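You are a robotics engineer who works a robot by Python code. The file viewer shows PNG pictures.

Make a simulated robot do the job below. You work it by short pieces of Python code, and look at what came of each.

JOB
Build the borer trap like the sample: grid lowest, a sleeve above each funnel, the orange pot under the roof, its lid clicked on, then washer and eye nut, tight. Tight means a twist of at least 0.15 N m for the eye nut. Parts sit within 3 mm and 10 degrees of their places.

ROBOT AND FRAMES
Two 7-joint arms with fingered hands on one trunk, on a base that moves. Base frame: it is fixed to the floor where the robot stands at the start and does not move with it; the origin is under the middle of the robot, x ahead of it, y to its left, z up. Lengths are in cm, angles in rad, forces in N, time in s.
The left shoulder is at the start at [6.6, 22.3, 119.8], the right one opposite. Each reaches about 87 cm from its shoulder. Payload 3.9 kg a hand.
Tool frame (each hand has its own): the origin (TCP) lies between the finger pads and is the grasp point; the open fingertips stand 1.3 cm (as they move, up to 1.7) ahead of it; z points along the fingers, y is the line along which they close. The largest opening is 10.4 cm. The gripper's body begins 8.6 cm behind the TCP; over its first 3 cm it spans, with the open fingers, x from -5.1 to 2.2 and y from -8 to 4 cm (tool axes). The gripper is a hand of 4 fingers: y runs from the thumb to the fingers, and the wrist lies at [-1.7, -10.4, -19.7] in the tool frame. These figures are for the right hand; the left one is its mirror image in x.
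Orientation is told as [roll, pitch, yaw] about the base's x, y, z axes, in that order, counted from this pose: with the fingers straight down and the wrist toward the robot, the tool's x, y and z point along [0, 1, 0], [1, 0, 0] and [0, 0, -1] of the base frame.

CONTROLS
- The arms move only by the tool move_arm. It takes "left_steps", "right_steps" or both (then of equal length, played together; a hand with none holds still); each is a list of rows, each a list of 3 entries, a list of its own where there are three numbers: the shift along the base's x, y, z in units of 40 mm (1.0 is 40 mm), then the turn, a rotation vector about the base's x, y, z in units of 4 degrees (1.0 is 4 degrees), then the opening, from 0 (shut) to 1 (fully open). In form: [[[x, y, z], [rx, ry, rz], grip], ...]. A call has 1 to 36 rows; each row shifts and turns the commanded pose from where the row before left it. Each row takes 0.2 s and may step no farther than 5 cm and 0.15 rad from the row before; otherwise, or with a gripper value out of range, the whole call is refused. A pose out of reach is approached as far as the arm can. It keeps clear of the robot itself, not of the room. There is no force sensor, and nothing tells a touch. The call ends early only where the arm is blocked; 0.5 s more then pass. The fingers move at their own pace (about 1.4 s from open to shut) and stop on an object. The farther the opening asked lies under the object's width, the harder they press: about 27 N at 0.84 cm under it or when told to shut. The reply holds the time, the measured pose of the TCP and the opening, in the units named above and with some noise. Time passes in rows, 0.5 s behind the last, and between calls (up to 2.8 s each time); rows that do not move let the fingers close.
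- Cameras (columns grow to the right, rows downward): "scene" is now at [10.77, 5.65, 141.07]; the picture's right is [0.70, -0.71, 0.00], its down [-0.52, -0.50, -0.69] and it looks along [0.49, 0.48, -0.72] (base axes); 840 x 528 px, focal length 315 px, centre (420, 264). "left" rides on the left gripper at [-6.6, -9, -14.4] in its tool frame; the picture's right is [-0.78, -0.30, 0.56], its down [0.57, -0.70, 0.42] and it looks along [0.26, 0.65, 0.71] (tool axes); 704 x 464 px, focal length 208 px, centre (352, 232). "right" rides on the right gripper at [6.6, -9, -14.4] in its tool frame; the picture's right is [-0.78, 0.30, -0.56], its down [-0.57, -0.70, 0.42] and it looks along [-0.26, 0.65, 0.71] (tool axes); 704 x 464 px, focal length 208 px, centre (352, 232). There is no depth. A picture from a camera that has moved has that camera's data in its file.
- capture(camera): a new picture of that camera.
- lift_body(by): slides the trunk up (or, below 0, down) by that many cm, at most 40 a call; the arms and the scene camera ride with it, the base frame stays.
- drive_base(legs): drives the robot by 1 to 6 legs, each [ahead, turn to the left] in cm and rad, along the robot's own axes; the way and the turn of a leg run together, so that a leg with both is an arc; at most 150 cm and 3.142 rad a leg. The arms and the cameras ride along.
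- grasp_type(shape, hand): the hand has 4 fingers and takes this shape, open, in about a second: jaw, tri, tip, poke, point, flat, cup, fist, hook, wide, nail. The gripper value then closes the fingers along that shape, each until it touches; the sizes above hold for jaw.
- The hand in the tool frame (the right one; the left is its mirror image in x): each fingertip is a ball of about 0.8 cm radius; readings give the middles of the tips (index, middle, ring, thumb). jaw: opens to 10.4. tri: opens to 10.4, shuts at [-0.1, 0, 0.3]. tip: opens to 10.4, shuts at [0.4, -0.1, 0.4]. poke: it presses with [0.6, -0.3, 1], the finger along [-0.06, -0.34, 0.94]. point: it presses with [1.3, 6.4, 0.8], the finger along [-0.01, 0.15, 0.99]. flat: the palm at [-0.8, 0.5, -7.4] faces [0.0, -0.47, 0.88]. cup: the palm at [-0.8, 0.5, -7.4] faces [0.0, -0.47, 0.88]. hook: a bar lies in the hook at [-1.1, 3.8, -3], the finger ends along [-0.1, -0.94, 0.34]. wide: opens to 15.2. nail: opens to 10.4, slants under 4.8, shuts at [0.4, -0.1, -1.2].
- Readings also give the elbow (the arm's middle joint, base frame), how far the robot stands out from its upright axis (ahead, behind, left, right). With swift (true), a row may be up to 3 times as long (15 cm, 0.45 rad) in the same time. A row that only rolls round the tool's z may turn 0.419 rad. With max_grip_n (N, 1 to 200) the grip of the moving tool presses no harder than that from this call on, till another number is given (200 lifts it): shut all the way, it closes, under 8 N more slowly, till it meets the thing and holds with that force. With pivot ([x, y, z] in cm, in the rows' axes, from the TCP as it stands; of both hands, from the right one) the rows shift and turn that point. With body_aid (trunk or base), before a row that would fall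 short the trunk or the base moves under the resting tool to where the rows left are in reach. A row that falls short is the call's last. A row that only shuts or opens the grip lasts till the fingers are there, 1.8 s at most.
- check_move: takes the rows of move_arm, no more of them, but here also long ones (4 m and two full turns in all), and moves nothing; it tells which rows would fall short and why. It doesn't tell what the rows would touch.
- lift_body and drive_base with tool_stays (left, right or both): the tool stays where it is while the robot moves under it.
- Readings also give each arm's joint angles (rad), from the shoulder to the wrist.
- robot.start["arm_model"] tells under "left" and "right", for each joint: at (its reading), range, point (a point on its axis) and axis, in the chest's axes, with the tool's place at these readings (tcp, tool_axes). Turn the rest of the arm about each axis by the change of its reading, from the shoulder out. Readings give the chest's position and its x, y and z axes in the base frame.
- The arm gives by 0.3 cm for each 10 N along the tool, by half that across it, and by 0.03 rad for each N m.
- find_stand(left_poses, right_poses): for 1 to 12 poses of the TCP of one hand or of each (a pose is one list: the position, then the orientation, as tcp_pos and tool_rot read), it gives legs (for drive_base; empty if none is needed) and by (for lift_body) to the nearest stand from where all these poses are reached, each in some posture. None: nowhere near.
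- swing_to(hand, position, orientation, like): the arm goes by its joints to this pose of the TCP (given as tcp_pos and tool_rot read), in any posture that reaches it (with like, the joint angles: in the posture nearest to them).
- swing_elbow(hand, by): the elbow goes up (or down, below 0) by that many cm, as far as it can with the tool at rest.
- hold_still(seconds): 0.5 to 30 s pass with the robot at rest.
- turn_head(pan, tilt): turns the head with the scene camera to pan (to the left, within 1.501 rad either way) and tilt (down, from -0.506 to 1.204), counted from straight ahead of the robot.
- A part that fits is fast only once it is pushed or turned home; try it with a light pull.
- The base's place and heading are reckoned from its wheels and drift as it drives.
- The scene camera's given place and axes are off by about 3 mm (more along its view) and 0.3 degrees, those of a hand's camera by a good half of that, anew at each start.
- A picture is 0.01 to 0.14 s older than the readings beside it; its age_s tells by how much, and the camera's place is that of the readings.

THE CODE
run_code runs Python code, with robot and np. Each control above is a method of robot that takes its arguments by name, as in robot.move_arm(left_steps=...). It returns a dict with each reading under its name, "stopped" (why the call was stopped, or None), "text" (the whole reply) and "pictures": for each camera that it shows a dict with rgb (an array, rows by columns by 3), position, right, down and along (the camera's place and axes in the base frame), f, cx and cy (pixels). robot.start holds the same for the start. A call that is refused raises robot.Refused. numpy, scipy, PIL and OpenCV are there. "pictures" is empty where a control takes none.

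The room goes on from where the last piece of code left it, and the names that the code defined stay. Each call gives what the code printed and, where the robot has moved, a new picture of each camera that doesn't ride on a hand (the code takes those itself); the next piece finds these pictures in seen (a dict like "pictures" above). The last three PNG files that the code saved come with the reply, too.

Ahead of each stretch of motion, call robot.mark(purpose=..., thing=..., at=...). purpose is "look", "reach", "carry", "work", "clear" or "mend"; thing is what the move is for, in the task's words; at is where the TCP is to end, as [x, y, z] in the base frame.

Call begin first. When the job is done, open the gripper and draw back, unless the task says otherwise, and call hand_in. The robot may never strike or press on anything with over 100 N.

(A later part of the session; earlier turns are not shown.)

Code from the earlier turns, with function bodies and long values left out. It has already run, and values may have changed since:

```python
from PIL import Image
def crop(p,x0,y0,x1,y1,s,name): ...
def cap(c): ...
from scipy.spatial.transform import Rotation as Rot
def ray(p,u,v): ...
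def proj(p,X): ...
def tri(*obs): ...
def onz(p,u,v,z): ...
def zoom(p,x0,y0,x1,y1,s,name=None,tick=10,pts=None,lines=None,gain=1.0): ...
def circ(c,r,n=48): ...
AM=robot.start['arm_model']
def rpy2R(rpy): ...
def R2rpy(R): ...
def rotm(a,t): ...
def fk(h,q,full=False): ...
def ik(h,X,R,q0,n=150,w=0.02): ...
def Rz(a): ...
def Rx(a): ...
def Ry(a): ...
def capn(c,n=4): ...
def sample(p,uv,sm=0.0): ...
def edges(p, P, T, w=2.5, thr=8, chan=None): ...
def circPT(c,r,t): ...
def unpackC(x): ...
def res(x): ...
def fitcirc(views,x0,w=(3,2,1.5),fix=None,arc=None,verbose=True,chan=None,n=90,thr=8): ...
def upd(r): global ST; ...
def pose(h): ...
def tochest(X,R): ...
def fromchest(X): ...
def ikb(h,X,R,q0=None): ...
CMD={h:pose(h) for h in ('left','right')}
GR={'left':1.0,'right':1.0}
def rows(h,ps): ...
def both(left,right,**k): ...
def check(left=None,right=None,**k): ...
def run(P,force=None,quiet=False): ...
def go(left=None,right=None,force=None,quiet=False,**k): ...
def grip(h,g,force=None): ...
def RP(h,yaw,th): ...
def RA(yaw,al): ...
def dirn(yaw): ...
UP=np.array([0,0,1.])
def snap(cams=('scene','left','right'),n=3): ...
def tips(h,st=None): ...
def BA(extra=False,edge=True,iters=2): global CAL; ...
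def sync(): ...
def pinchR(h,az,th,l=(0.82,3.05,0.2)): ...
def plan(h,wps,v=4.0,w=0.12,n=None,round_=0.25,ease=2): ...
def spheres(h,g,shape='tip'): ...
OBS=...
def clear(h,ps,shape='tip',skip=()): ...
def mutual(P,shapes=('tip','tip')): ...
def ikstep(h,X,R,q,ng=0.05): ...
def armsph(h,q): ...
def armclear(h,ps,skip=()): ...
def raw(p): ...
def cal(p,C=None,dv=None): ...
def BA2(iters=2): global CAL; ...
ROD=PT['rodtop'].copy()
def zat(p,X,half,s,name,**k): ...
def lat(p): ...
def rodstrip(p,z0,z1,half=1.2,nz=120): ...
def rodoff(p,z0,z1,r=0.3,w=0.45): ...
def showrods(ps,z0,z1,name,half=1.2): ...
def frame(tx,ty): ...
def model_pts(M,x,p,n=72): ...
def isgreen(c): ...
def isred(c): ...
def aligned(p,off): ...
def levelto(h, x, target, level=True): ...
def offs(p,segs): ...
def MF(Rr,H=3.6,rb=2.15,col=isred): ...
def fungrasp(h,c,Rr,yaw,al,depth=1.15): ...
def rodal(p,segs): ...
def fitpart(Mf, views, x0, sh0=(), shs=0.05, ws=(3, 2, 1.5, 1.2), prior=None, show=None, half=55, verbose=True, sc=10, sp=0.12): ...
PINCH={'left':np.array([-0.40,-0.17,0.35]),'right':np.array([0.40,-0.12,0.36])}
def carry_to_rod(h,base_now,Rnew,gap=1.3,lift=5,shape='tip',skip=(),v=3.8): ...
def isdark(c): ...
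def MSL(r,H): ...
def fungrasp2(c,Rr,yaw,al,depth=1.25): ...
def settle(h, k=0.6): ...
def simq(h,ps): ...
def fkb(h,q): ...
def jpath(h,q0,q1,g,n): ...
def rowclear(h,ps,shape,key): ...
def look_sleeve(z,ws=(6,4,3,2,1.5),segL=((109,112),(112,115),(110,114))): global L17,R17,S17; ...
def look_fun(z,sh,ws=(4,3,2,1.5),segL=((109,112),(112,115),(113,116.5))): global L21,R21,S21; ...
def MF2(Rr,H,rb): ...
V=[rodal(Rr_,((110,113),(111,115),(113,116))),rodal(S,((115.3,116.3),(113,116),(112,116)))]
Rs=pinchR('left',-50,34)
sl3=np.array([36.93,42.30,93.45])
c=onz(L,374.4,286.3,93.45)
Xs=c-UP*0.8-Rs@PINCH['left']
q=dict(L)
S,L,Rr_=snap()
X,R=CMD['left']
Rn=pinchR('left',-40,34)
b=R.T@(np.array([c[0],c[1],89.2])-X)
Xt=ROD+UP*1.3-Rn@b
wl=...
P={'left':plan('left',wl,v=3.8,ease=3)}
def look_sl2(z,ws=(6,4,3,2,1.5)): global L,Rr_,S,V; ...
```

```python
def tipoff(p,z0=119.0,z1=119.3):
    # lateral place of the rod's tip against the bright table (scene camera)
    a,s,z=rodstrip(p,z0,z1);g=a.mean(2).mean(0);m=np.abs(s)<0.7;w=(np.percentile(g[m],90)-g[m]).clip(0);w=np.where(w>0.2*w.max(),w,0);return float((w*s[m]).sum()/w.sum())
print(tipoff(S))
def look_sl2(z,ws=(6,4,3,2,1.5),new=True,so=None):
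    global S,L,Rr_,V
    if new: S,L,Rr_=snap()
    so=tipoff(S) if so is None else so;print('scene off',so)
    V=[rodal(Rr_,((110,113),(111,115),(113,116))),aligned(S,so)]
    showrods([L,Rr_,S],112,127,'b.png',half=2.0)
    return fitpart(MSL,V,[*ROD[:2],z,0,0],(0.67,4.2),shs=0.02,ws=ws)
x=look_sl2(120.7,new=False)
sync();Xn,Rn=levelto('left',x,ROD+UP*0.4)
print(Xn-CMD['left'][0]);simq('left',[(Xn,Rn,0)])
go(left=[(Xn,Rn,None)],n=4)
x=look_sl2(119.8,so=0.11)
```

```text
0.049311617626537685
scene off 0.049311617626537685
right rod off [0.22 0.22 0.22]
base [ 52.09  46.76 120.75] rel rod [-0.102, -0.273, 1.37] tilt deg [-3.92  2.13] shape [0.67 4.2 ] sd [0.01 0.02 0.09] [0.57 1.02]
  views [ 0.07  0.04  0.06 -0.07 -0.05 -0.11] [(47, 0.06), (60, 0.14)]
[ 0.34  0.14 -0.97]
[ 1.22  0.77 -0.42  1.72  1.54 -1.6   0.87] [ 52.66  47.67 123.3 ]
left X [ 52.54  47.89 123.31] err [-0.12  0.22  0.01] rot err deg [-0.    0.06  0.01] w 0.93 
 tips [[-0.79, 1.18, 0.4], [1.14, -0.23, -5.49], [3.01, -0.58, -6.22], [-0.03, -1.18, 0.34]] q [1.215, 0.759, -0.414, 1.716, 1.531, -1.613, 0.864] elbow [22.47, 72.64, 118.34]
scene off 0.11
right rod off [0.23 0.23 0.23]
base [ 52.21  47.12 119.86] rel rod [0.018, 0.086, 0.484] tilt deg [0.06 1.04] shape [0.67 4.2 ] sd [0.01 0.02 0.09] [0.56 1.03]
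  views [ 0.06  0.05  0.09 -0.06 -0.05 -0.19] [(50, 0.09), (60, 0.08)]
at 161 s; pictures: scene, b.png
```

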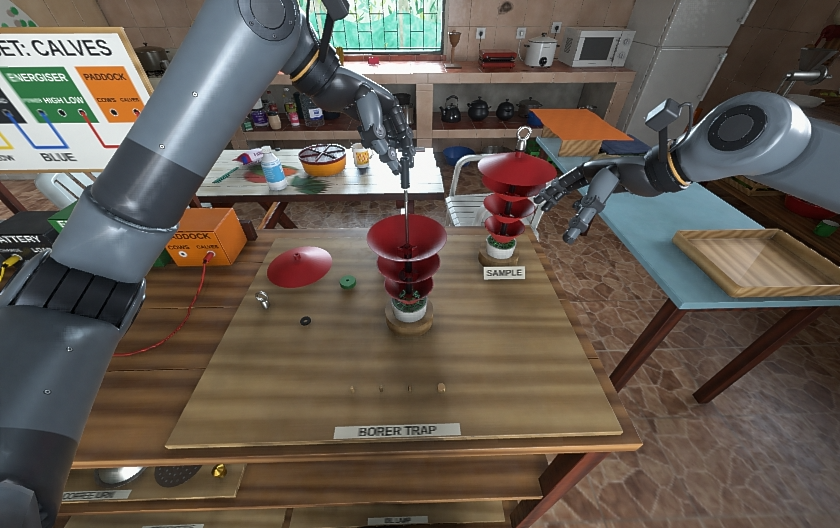

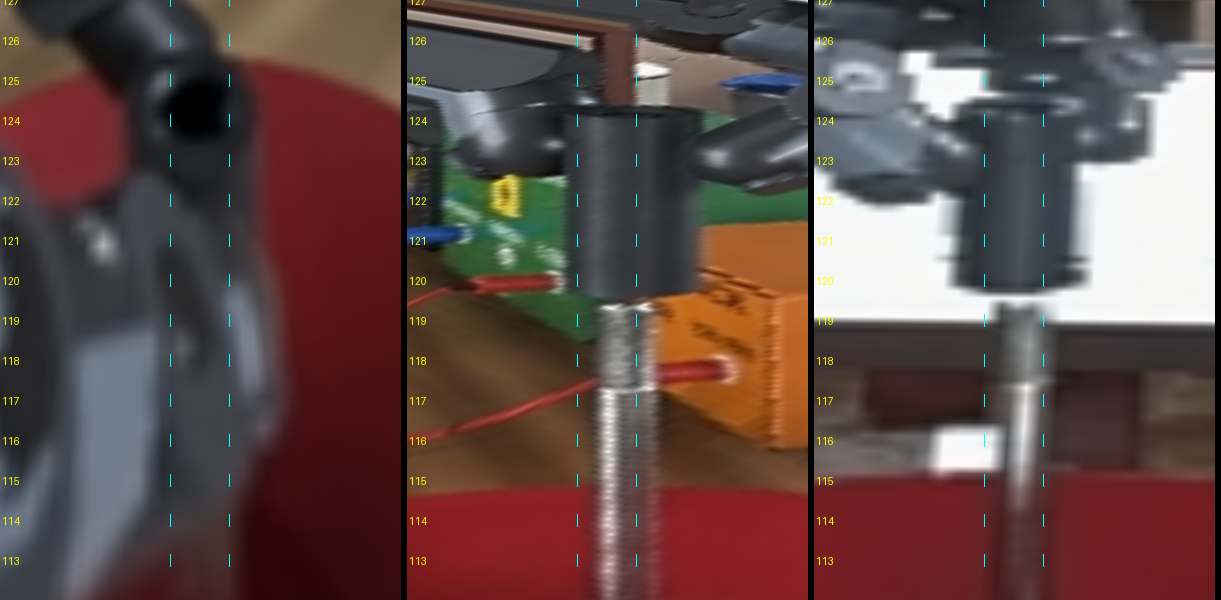

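```python
sync();X,R=CMD['left']
d=np.array([-0.04,-0.07,0])
go(left=[(X+d-UP*0.15,R,None),(X+d-UP*2.0,R,None)],v=0.5,ease=1)
x=look_sl2(117.9,so=0.11)
```

```text
left X [ 52.73  47.76 121.2 ] err [ 0.23 -0.06 -0.11] rot err deg [0. 0. 0.] w 0.93 
 tips [[-0.79, 1.18, 0.4], [1.14, -0.23, -5.49], [3.01, -0.58, -6.22], [-0.03, -1.18, 0.34]] q [1.166, 0.759, -0.424, 1.747, 1.508, -1.583, 0.857] elbow [22.05, 72.62, 116.95]
scene off 0.11
right rod off [0.28 0.28 0.28]
base [ 52.18  47.   117.75] rel rod [-0.01, -0.031, -1.629] tilt deg [ 1.32 -1.07] shape [0.68 4.2 ] sd [0.02 0.07 0.1 ] [0.62 2.24]
  views [ 0.04  0.03  0.05 -0.04 -0.03 -0.04] [(59, 0.21), (28, 0.05)]
at 162 s; pictures: scene, b.png
```

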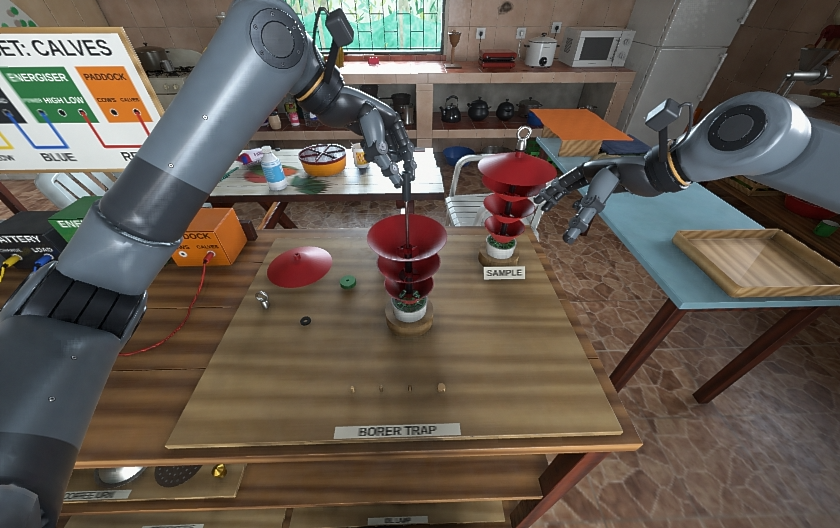

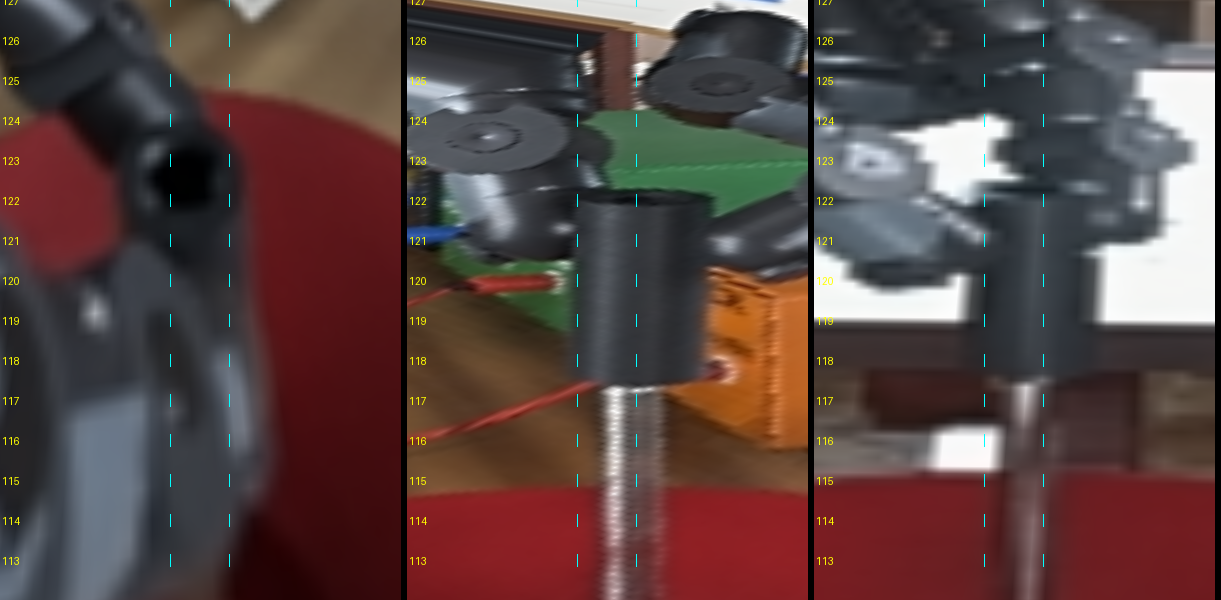

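```python
sync();X,R=CMD['left']
Xt=X+np.array([-0.1,0.02,-9.1])
P={'left':plan('left',[(Xt,R,None)],v=2.0,ease=3)};clear('left',P['left'],'tip')
robot.mark(purpose='carry',thing='sleeve 3',at=Xt.tolist())
run(P)
S,L,Rr_=snap()
showrods([L,Rr_,S],104,120,'b.png',half=2.0)
print(np.array(AM['left']['range']))
for yaw in (-90,-70,-50,-30,-10,10):
    for al in (0,15):
        Rg=RA(yaw,al);o=[]
        for Xq in ([69.4,59.2,91.2],[58.3,64.3,90.5],[52.2,47,123],[52.2,47,114.8]):
            q,e,m,el=ikb('left',np.array(Xq),Rg);o.append((e,m,round(q[5],2),round(q[6],2)))
        print(yaw,al,[tuple(float(t) for t in k) for k in o])
```

```text
left clearance {'rod': (-0.3, 4.0, 7.0), 'f3': (0.3, 7.0, 7.0), 'f2': (5.9, 7.0, 7.0)}
left X [ 52.43  47.64 112.11] err [-0.2  -0.14  0.01] rot err deg [0. 0. 0.] w 1.07 
 tips [[-0.84, 1.12, 0.35], [1.09, -0.27, -5.39], [2.98, -0.62, -6.2], [0.27, -1.21, 0.19]] q [0.962, 0.768, -0.473, 1.861, 1.408, -1.459, 0.815] elbow [19.27, 73.95, 111.74]
[[-1.15  2.97]
 [-0.4   2.57]
 [-2.57  2.57]
 [ 0.03  2.51]
 [-2.86  2.86]
 [-2.01  2.01]
 [-3.    3.  ]]
-90 0 [(5.97, 0.6, -1.34, -1.26), (0.0, 0.63, -1.38, -1.21), (0.0, 0.53, -1.48, -0.49), (0.0, 0.64, -1.37, -0.51)]
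-90 15 [(6.77, 0.14, -1.45, -1.58), (0.0, 0.55, -1.46, -1.39), (0.0, 0.6, -1.41, -0.5), (0.0, 0.69, -1.32, -0.56)]
-70 0 [(2.39, 0.53, -1.18, -0.99), (0.0, 0.83, -1.18, -0.77), (0.0, 0.68, -1.33, -0.1), (0.0, 0.69, -1.23, -0.08)]
-70 15 [(1.27, 0.15, -1.18, -1.36), (0.0, 0.84, -1.17, -0.95), (0.0, 0.67, -1.21, -0.09), (0.0, 0.57, -1.12, -0.12)]
-50 0 [(0.0, 0.76, -1.02, -0.49), (0.0, 0.99, -1.02, -0.27), (0.0, 0.68, -1.25, 0.33), (0.0, 0.55, -1.17, 0.38)]
-50 15 [(0.0, 0.92, -0.86, -0.55), (0.0, 0.92, -0.87, -0.44), (0.0, 0.48, -1.11, 0.4), (0.0, 0.39, -1.07, 0.4)]
-30 0 [(0.0, 0.93, -0.93, 0.13), (0.0, 0.87, -0.97, 0.27), (0.0, 0.59, -1.26, 0.77), (0.0, 0.46, -1.19, 0.85)]
-30 15 [(0.0, 1.0, -0.71, 0.22), (0.0, 0.76, -0.75, 0.26), (0.0, 0.37, -1.17, 0.9), (0.0, 0.29, -1.18, 0.91)]
-10 0 [(0.0, 0.94, -0.99, 0.68), (0.0, 0.82, -1.04, 0.8), (0.0, 0.56, -1.34, 1.18), (0.0, 0.44, -1.28, 1.28)]
-10 15 [(0.0, 0.97, -0.83, 0.85), (0.0, 0.72, -0.89, 0.86), (0.0, 0.34, -1.31, 1.35), (0.0, 0.27, -1.33, 1.41)]
10 0 [(0.0, 0.88, -1.13, 1.12), (0.0, 0.81, -1.2, 1.26), (0.0, 0.55, -1.46, 1.53), (0.0, 0.48, -1.4, 1.66)]
10 15 [(0.0, 0.9, -1.09, 1.27), (0.0, 0.75, -1.18, 1.27), (0.0, 0.41, -1.47, 1.71), (0.0, 0.32, -1.47, 1.84)]
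at 164 s; pictures: scene, b.png
```

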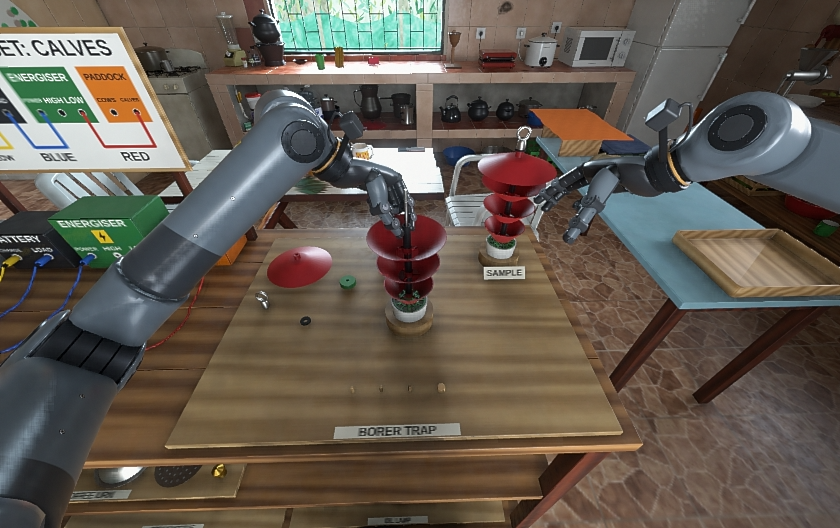

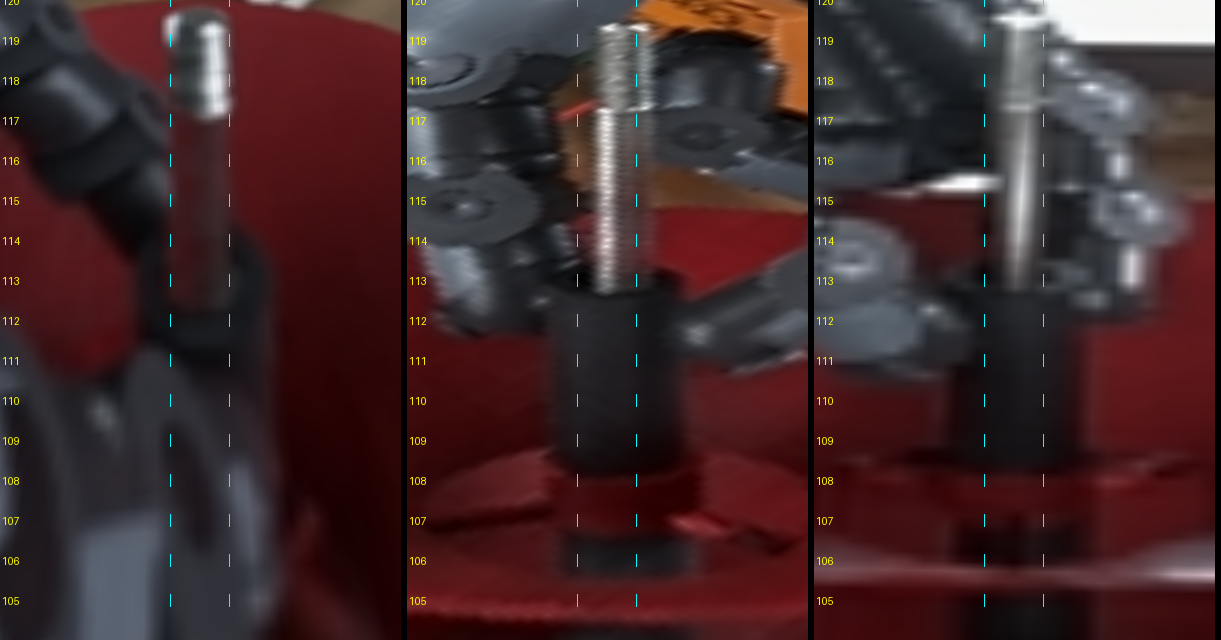

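```python
OBS['sl3']=(ROD[0],ROD[1],0.7,108,112.8)
sync();X,R=CMD['left']
pot=np.array([69.41,59.18,92.2])
Rp=RA(-50,0)
Xa=X-R[:,2]*6.5
GR0=dict(GR);GR['left']=0.22
Xb=pot+UP*8+np.array([-1.5,1,0])
P=plan('left',[(Xa,R,0.22),(np.array([61,58,115]),Rot.from_rotvec(0.5*Rot.from_matrix(Rp@R.T).as_rotvec()).as_matrix()@R,None),(Xb,Rp,None)],v=4)
clear('left',P,'tip');rowclear('left',P,'tip','f3');rowclear('left',P,'tip','rod');armclear('left',P);simq('left',P)
clear('left',[(Xb,Rp,1.0)],'tri');clear('left',[(pot-UP*1.0,Rp,.45)],'tri')
GR.update(GR0)
zat(Rr_,pot,25,16,'a.png',pts=[pot,pot-UP*2.95])
zat(S,[58.31,64.31,90],25,16,'c.png')
```

```text
left clearance {'sl3': (0.6, 0.0, 7.0), 'rod': (0.9, 0.0, 7.0), 'f3': (1.2, 0.0, 0.0)}
f3 [1.2 3.3 5.2 4.7 5.5 6.6 7.8 9.3 8.1 6.5 5.9]
rod [ 0.9  1.6  4.   6.9 10.  12.6 11.8 10.6 10.4 10.8 11. ]
left arm clearance {'f3': (7.9, 10.0, 6.0)} q [ 1.19  0.57 -0.72  1.03  1.32 -1.19 -0.36] margin 0.48 elbow [ 25.39  68.13 114.79]
[ 0.98  0.78 -0.46  1.84  1.43 -1.47  0.81] [ 52.71  48.25 113.17]
[ 1.03  0.79 -0.45  1.79  1.47 -1.5   0.79] [ 53.27  49.47 115.28]
[ 1.11  0.79 -0.45  1.67  1.5  -1.53  0.67] [ 54.91  51.83 117.14]
[ 1.16  0.78 -0.48  1.55  1.48 -1.52  0.49] [ 57.12  54.09 116.41]
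[ 1.2   0.76 -0.52  1.43  1.46 -1.5   0.31] [ 59.32  56.3  115.6 ]
[ 1.22  0.73 -0.56  1.33  1.43 -1.46  0.14] [ 61.47  57.98 113.57]
[ 1.21  0.7  -0.6   1.27  1.4  -1.4   0.01] [ 63.19  58.69 110.32]
[ 1.2   0.66 -0.64  1.21  1.36 -1.33 -0.1 ] [ 64.76  59.19 106.95]
[ 1.19  0.62 -0.68  1.13  1.34 -1.26 -0.23] [ 66.34  59.68 103.57]
[ 1.19  0.59 -0.7   1.07  1.32 -1.21 -0.31] [ 67.39  60.01 101.32]
[ 1.19  0.57 -0.72  1.03  1.32 -1.19 -0.36] [ 67.91  60.18 100.2 ]
left clearance {'f3': (5.9, 0.0, 15.0)}
left clearance {'pot': (0.6, 0.0, 7.0), 'board': (0.7, 0.0, 0.0), 'f3': (4.5, 0.0, 15.0), 'f2': (5.2, 0.0, 15.0)}
at 164 s; pictures: a.png, c.png
```

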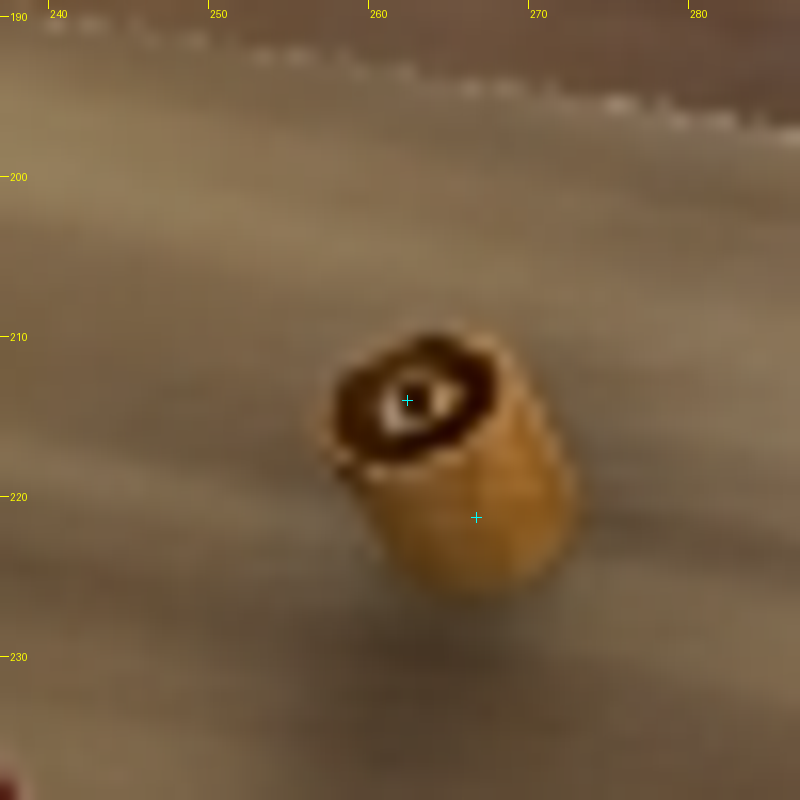

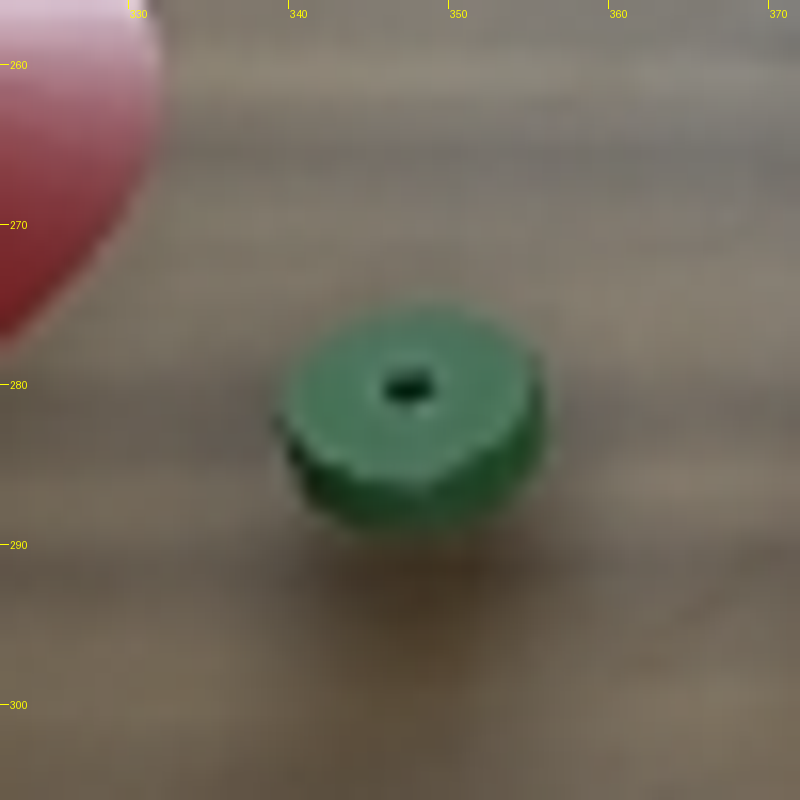

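```python
robot.mark(purpose='clear',thing='sleeve 3',at=Xa.tolist())
grip('left',0.22)
P=plan('left',[(Xa,R,0.22),(np.array([61,58,115]),Rot.from_rotvec(0.5*Rot.from_matrix(Rp@R.T).as_rotvec()).as_matrix()@R,None),(Xb,Rp,None)],v=4)
robot.mark(purpose='reach',thing='orange pot',at=(pot-UP*0.6).tolist())
r=run({'left':P})
if not r['stopped']:
    upd(robot.grasp_type(shape='tri',hand='left'));GR['left']=1.0
    go(left=[(pot+UP*3.0,Rp,0.45)],n=6)
    S,L,Rr_=snap()
    zat(L,pot,60,8,'a.png',pts=[pot,pot-UP*2.95]+list(tips('left')),lines=[circ(pot,1.5)])
    zat(Rr_,pot,40,12,'b.png',pts=[pot,pot-UP*2.95]+list(tips('left')))
    Image.fromarray(L['rgb']).save('c.png')
```

```text
left X [ 52.41  47.64 112.14] err [-0.02  0.    0.03] rot err deg [0. 0. 0.] w 2.35 
 tips [[-0.81, 1.87, 0.34], [1.06, -0.32, -4.56], [2.96, -0.69, -5.51], [0.03, -1.94, 0.26]] q [0.963, 0.768, -0.471, 1.861, 1.408, -1.459, 0.817] elbow [19.27, 73.95, 111.74]
left X [ 68.01  60.26 100.57] err [0.1  0.08 0.37] rot err deg [0.27 0.3  0.38] w 2.38 
 tips [[-0.81, 1.87, 0.34], [1.06, -0.32, -4.56], [3.08, -0.7, -5.42], [0.03, -1.94, 0.26]] q [1.19, 0.536, -0.667, 1.004, 1.269, -1.22, -0.365] elbow [25.67, 67.54, 114.63]
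left X [69.51 59.11 95.31] err [ 0.1  -0.07  0.11] rot err deg [0.13 0.19 0.44] w 4.71 
 tips [[-1.01, 3.0, 0.41], [1.16, 3.08, 0.43], [3.08, -0.7, -5.42], [0.03, -3.18, 0.22]] q [1.189, 0.44, -0.693, 0.846, 1.257, -1.124, -0.445] elbow [26.53, 65.01, 113.55]
at 171 s; pictures: scene, a.png, b.png, c.png
```

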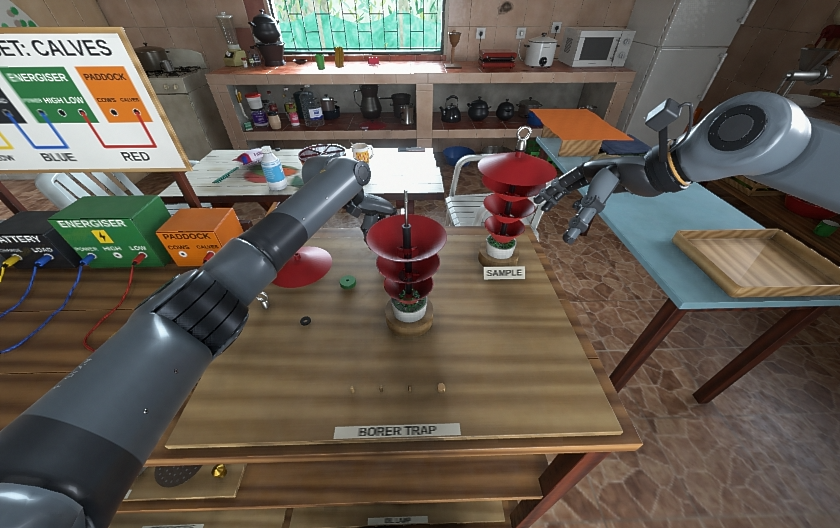

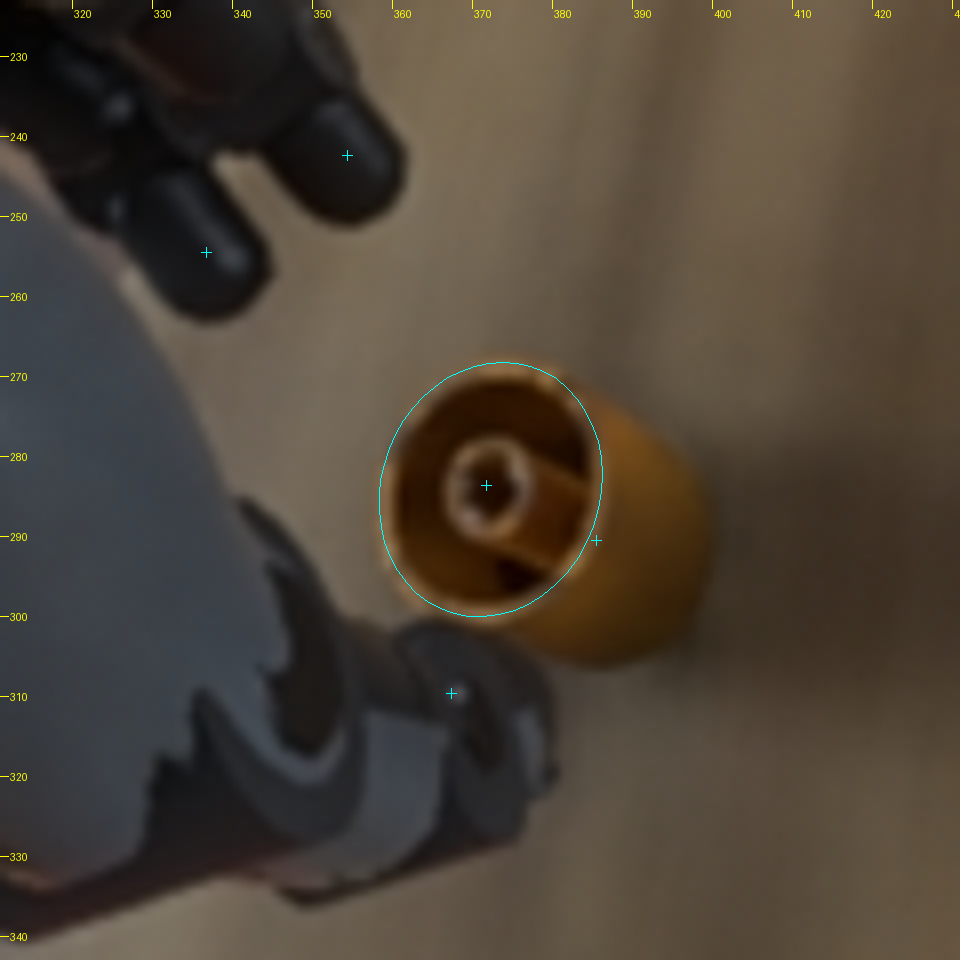

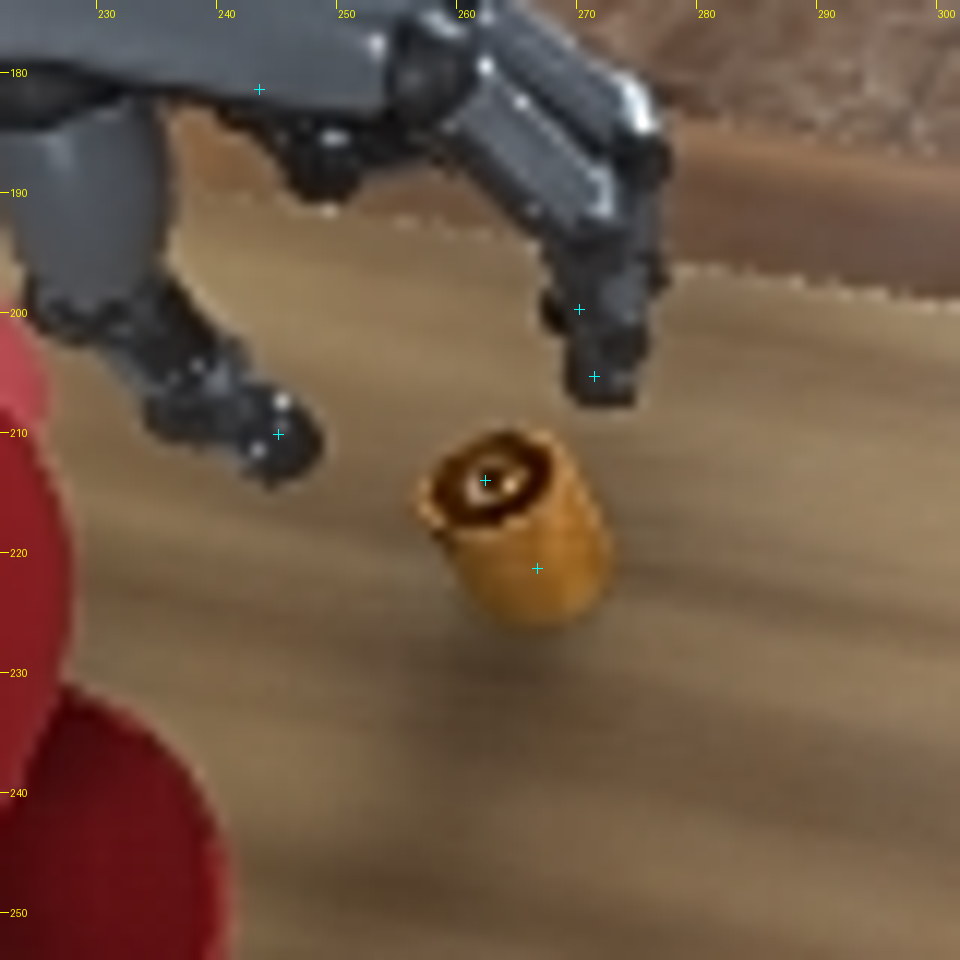

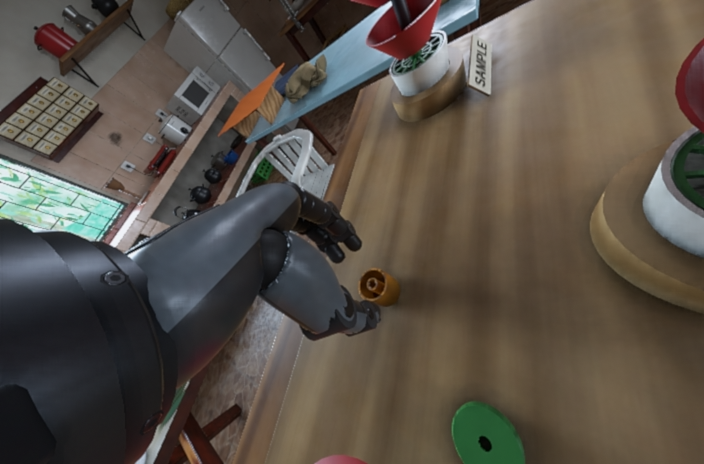

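```python
c=fitcirc([L,Rr_],[*pot,1.6],w=(2,1.5));
c1=onz(L,372,283.8,92.25);print(c1)
potc=np.array([c1[0],c1[1],92.25])
sync()
Xp=potc-UP*0.9-Rp@np.array([0.08,-0.12,0.35])
go(left=[(Xp,Rp,None)],v=1.5)
sync();grip('left',0.0,12)
S,L,Rr_=snap()
zat(L,pot,50,9,'a.png',pts=[potc]+list(tips('left')),lines=[circ(potc,1.6)])
zat(Rr_,pot,30,14,'b.png',pts=[potc,potc-UP*3]+list(tips('left')))
```

```text
[69.69 59.51 91.76  1.3 ] n 125 mad 0.23
[69.35 59.18 92.25]
left X [69.38 59.08 91.58] err [-0.03  0.04 -0.12] rot err deg [ 0.24 -0.16 -0.19] w 4.73 
 tips [[-1.01, 3.0, 0.41], [1.16, 3.08, 0.43], [3.08, -0.7, -5.42], [0.03, -3.18, 0.22]] q [1.15, 0.407, -0.698, 0.801, 1.25, -1.065, -0.499] elbow [26.69, 64.07, 112.15]
left X [69.38 59.07 91.61] err [ 0.   -0.01  0.03] rot err deg [0. 0. 0.] w 2.21 
 tips [[-0.82, 1.74, 0.48], [1.12, 1.73, 0.44], [3.02, -0.73, -5.67], [0.02, -2.33, 0.31]] q [1.15, 0.407, -0.698, 0.801, 1.25, -1.065, -0.499] elbow [26.69, 64.07, 112.15]
at 174 s; pictures: scene, a.png, b.png
```

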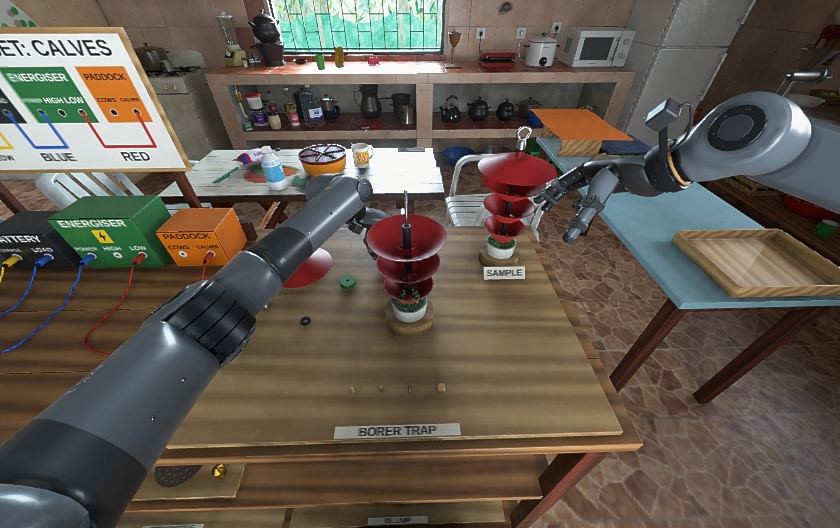

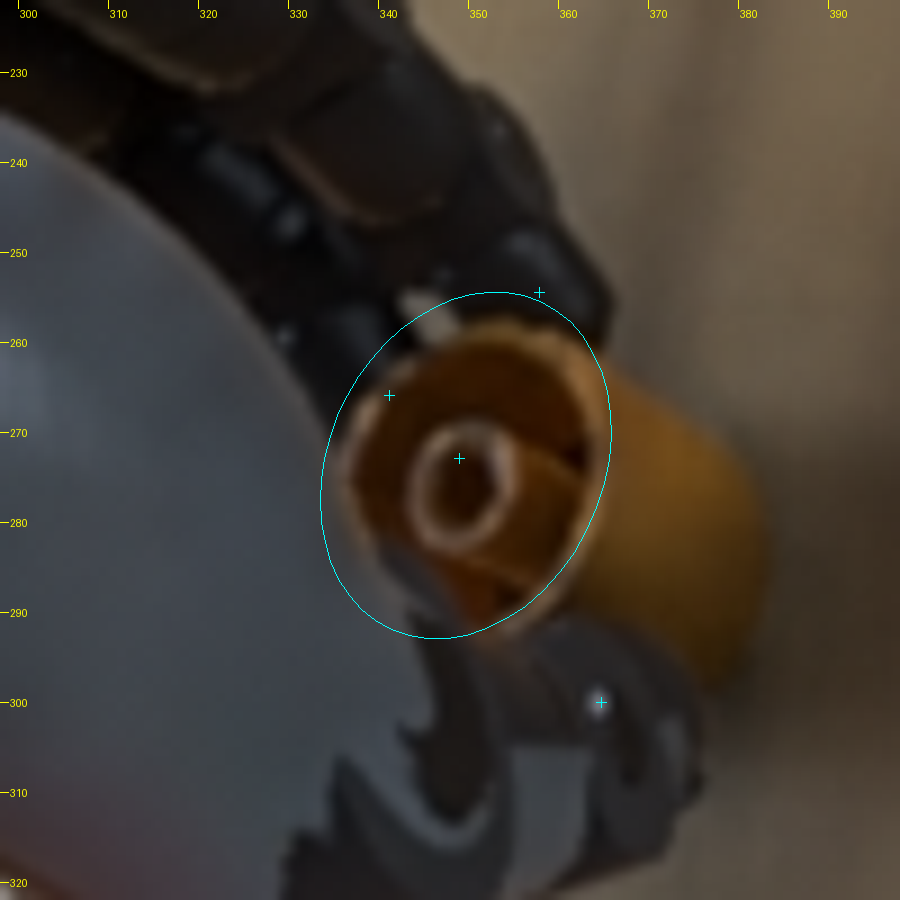

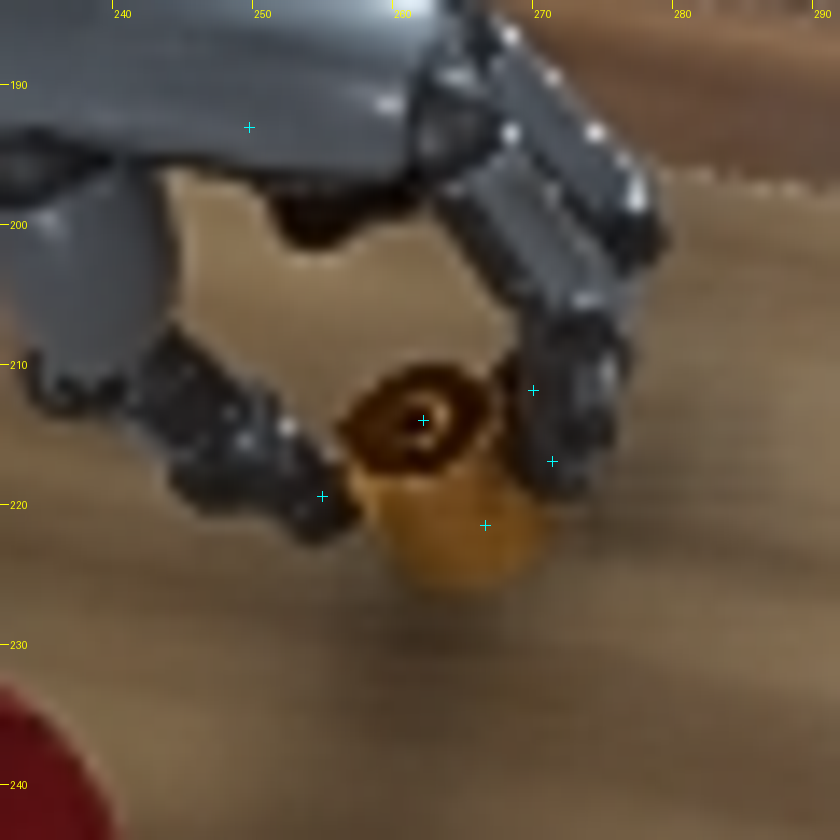

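```python
sync();X,R=CMD['left']
b=np.array([0.15,-0.25,2.36])
Xt=ROD+UP*1.3-Rp@b
wl=[(X+UP*6,R,None),(np.array([64,56,116]),Rp,None),(Xt+[3,2.2,0.7],Rp,None),(Xt,Rp,None)]
P={'left':plan('left',wl,v=3.8,ease=3)}
del OBS['pot']
clear('left',P['left'],'tri');rowclear('left',P['left'],'tri','f3');armclear('left',P['left']);mutual(P,('tri','tri'))
robot.mark(purpose='carry',thing='orange pot',at=Xt.tolist())
run(P)
S,L,Rr_=snap()
showrods([L,Rr_,S],114,127,'b.png',half=2.0)
zat(L,ROD+UP*3,50,9,'a.png',pts=[ROD])
zat(Rr_,ROD+UP*2,40,12,'c.png',pts=[ROD])
```

```text
left clearance {'board': (2.0, 0.0, 0.0), 'rod': (2.4, 14.0, 19.0), 'f3': (3.9, 1.0, 15.0), 'f2': (5.3, 0.0, 15.0)}
f3 [ 4.   3.9  4.   4.9  6.9  8.6  8.5  7.6  7.2  7.4  8.6 10.5 11.3 11.  10.8]
left arm clearance {'f3': (3.2, 0.0, 6.0), 'f2': (7.0, 0.0, 6.0), 'sl3': (8.8, 0.0, 6.0)} q [ 1.32  0.76 -0.54  1.81  1.4  -1.61  0.33] margin 0.39 elbow [ 23.55  71.94 120.8 ]
hand to hand 21.0
left X [ 52.48  47.06 122.96] err [ 0.17  0.3  -0.08] rot err deg [-0.16 -0.03  0.1 ] w 2.07 
 tips [[-0.82, 1.74, 0.48], [1.12, 1.73, 0.44], [3.05, -0.56, -6.44], [0.02, -2.33, 0.31]] q [1.3, 0.735, -0.508, 1.805, 1.377, -1.642, 0.321] elbow [24.05, 71.32, 119.97]
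at 178 s; pictures: scene, b.png, a.png, c.png
```

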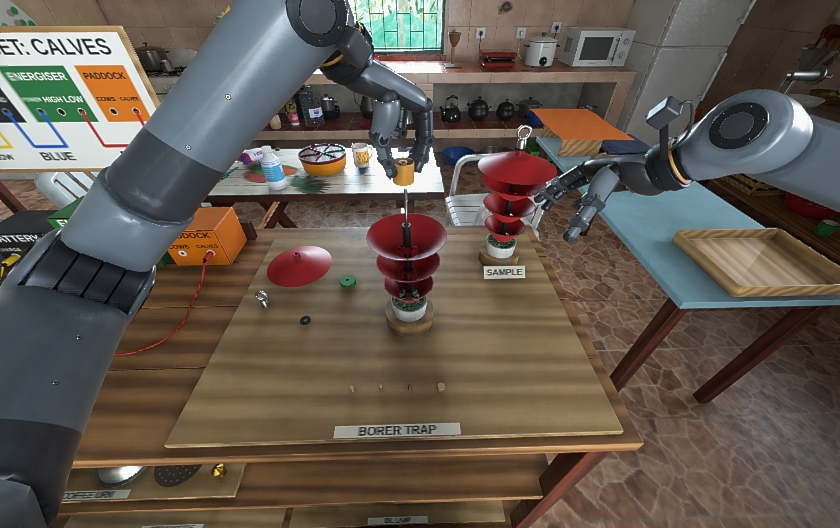

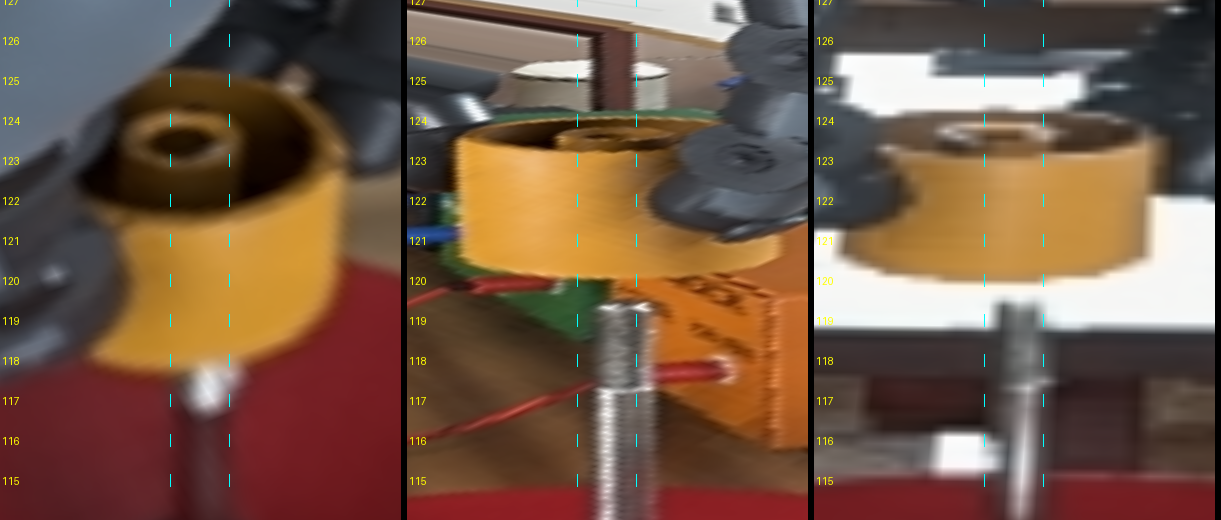

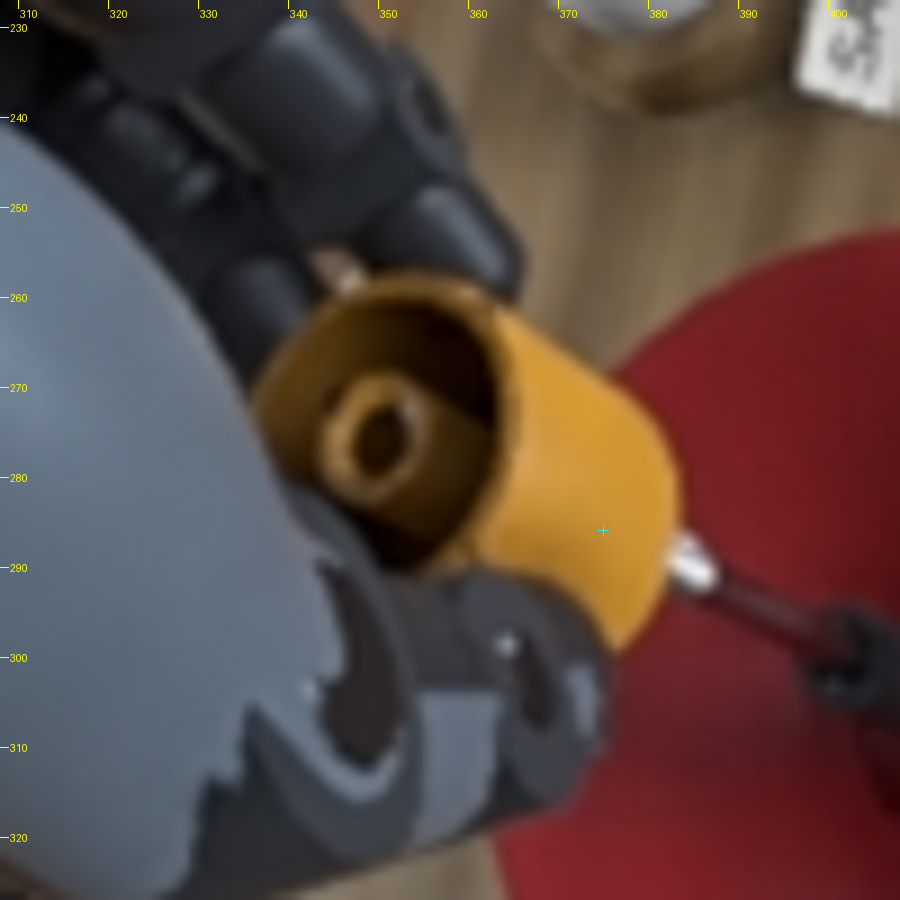

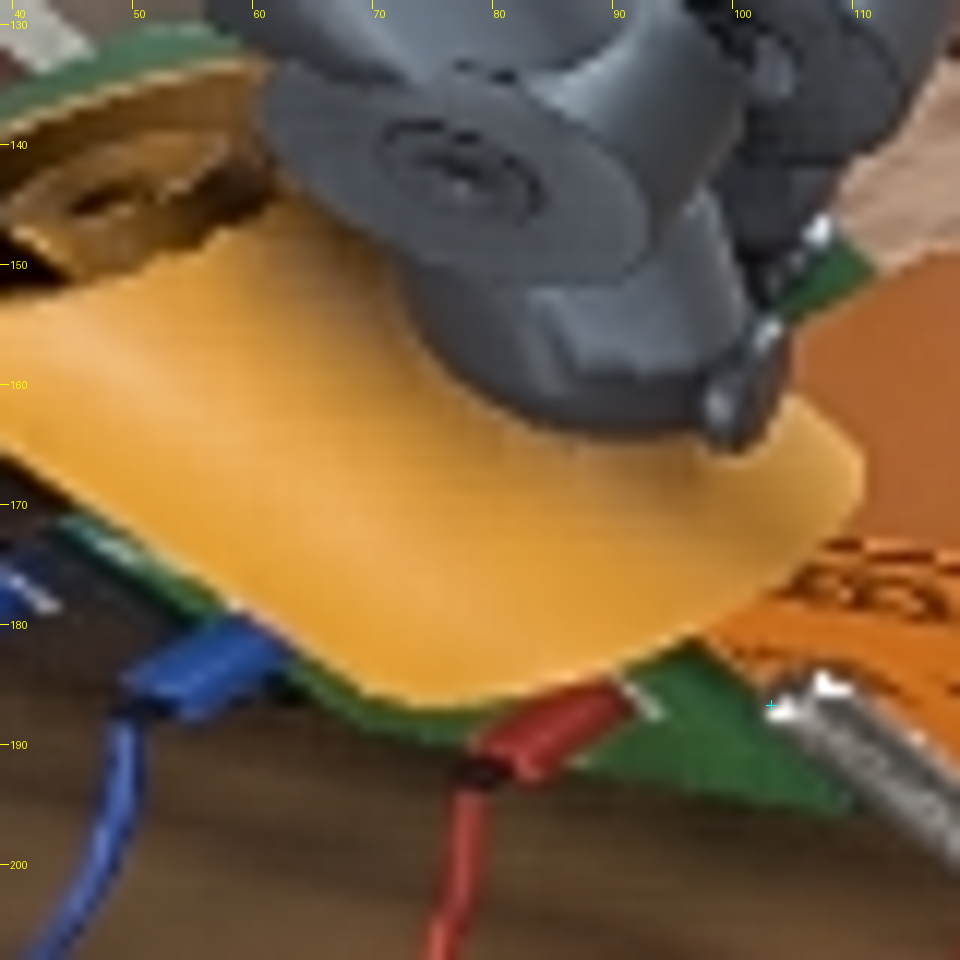

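```python
ispot=lambda c:(c[:,0]>c[:,2]*1.8)&(c[:,1]>c[:,2]*1.35)&(c[:,1]>c[:,0]*0.6)
def MPOT(r,H): return {'circ':[(r,0,(0,-1),(1,0),'sil'),(r,H,(0,1),(1,0),'sil')],'line':[(r,0.15,r,H-0.15,24)],'mid':H/2,'excl':True,'col':ispot,'thr':5}
def look_pot(z,ws=(5,4,3,2,1.5),new=True):
    global S,L,Rr_,V
    if new: S,L,Rr_=snap()
    so=tipoff(S) if z>119.9 else rodoff(S,113.5,116);print('scene off',so,rodoff(S,113.5,116))
    V=[rodal(L,((113.3,116),(114,116.5),(115,117))),rodal(Rr_,((113,116),(114,116.5),(115,117))),aligned(S,so)]
    showrods([L,Rr_,S],112,126,'b.png',half=2.0)
    return fitpart(MPOT,V,[*ROD[:2],z,0,0],(1.56,3.0),shs=0.05,ws=ws,show='a.png',half=(35,55,20))
x=look_pot(120.6,new=False)
```

```text
scene off 0.02832557325857979 -0.42
left rod off [0.03 0.02 0.02]
right rod off [0.2 0.2 0.2]
base [ 52.12  47.29 120.68] rel rod [-0.072, 0.262, 1.302] tilt deg [-0.99 -1.34] shape [1.59 2.93] sd [0.01 0.02 0.08] [0.41 0.42]
  views [-0.01 -0.01 -0.02  0.08  0.02  0.03 -0.07 -0.05 -0.04] [(59, 0.11), (75, 0.11), (58, 0.11)]
at 178 s; pictures: b.png, a.png
```

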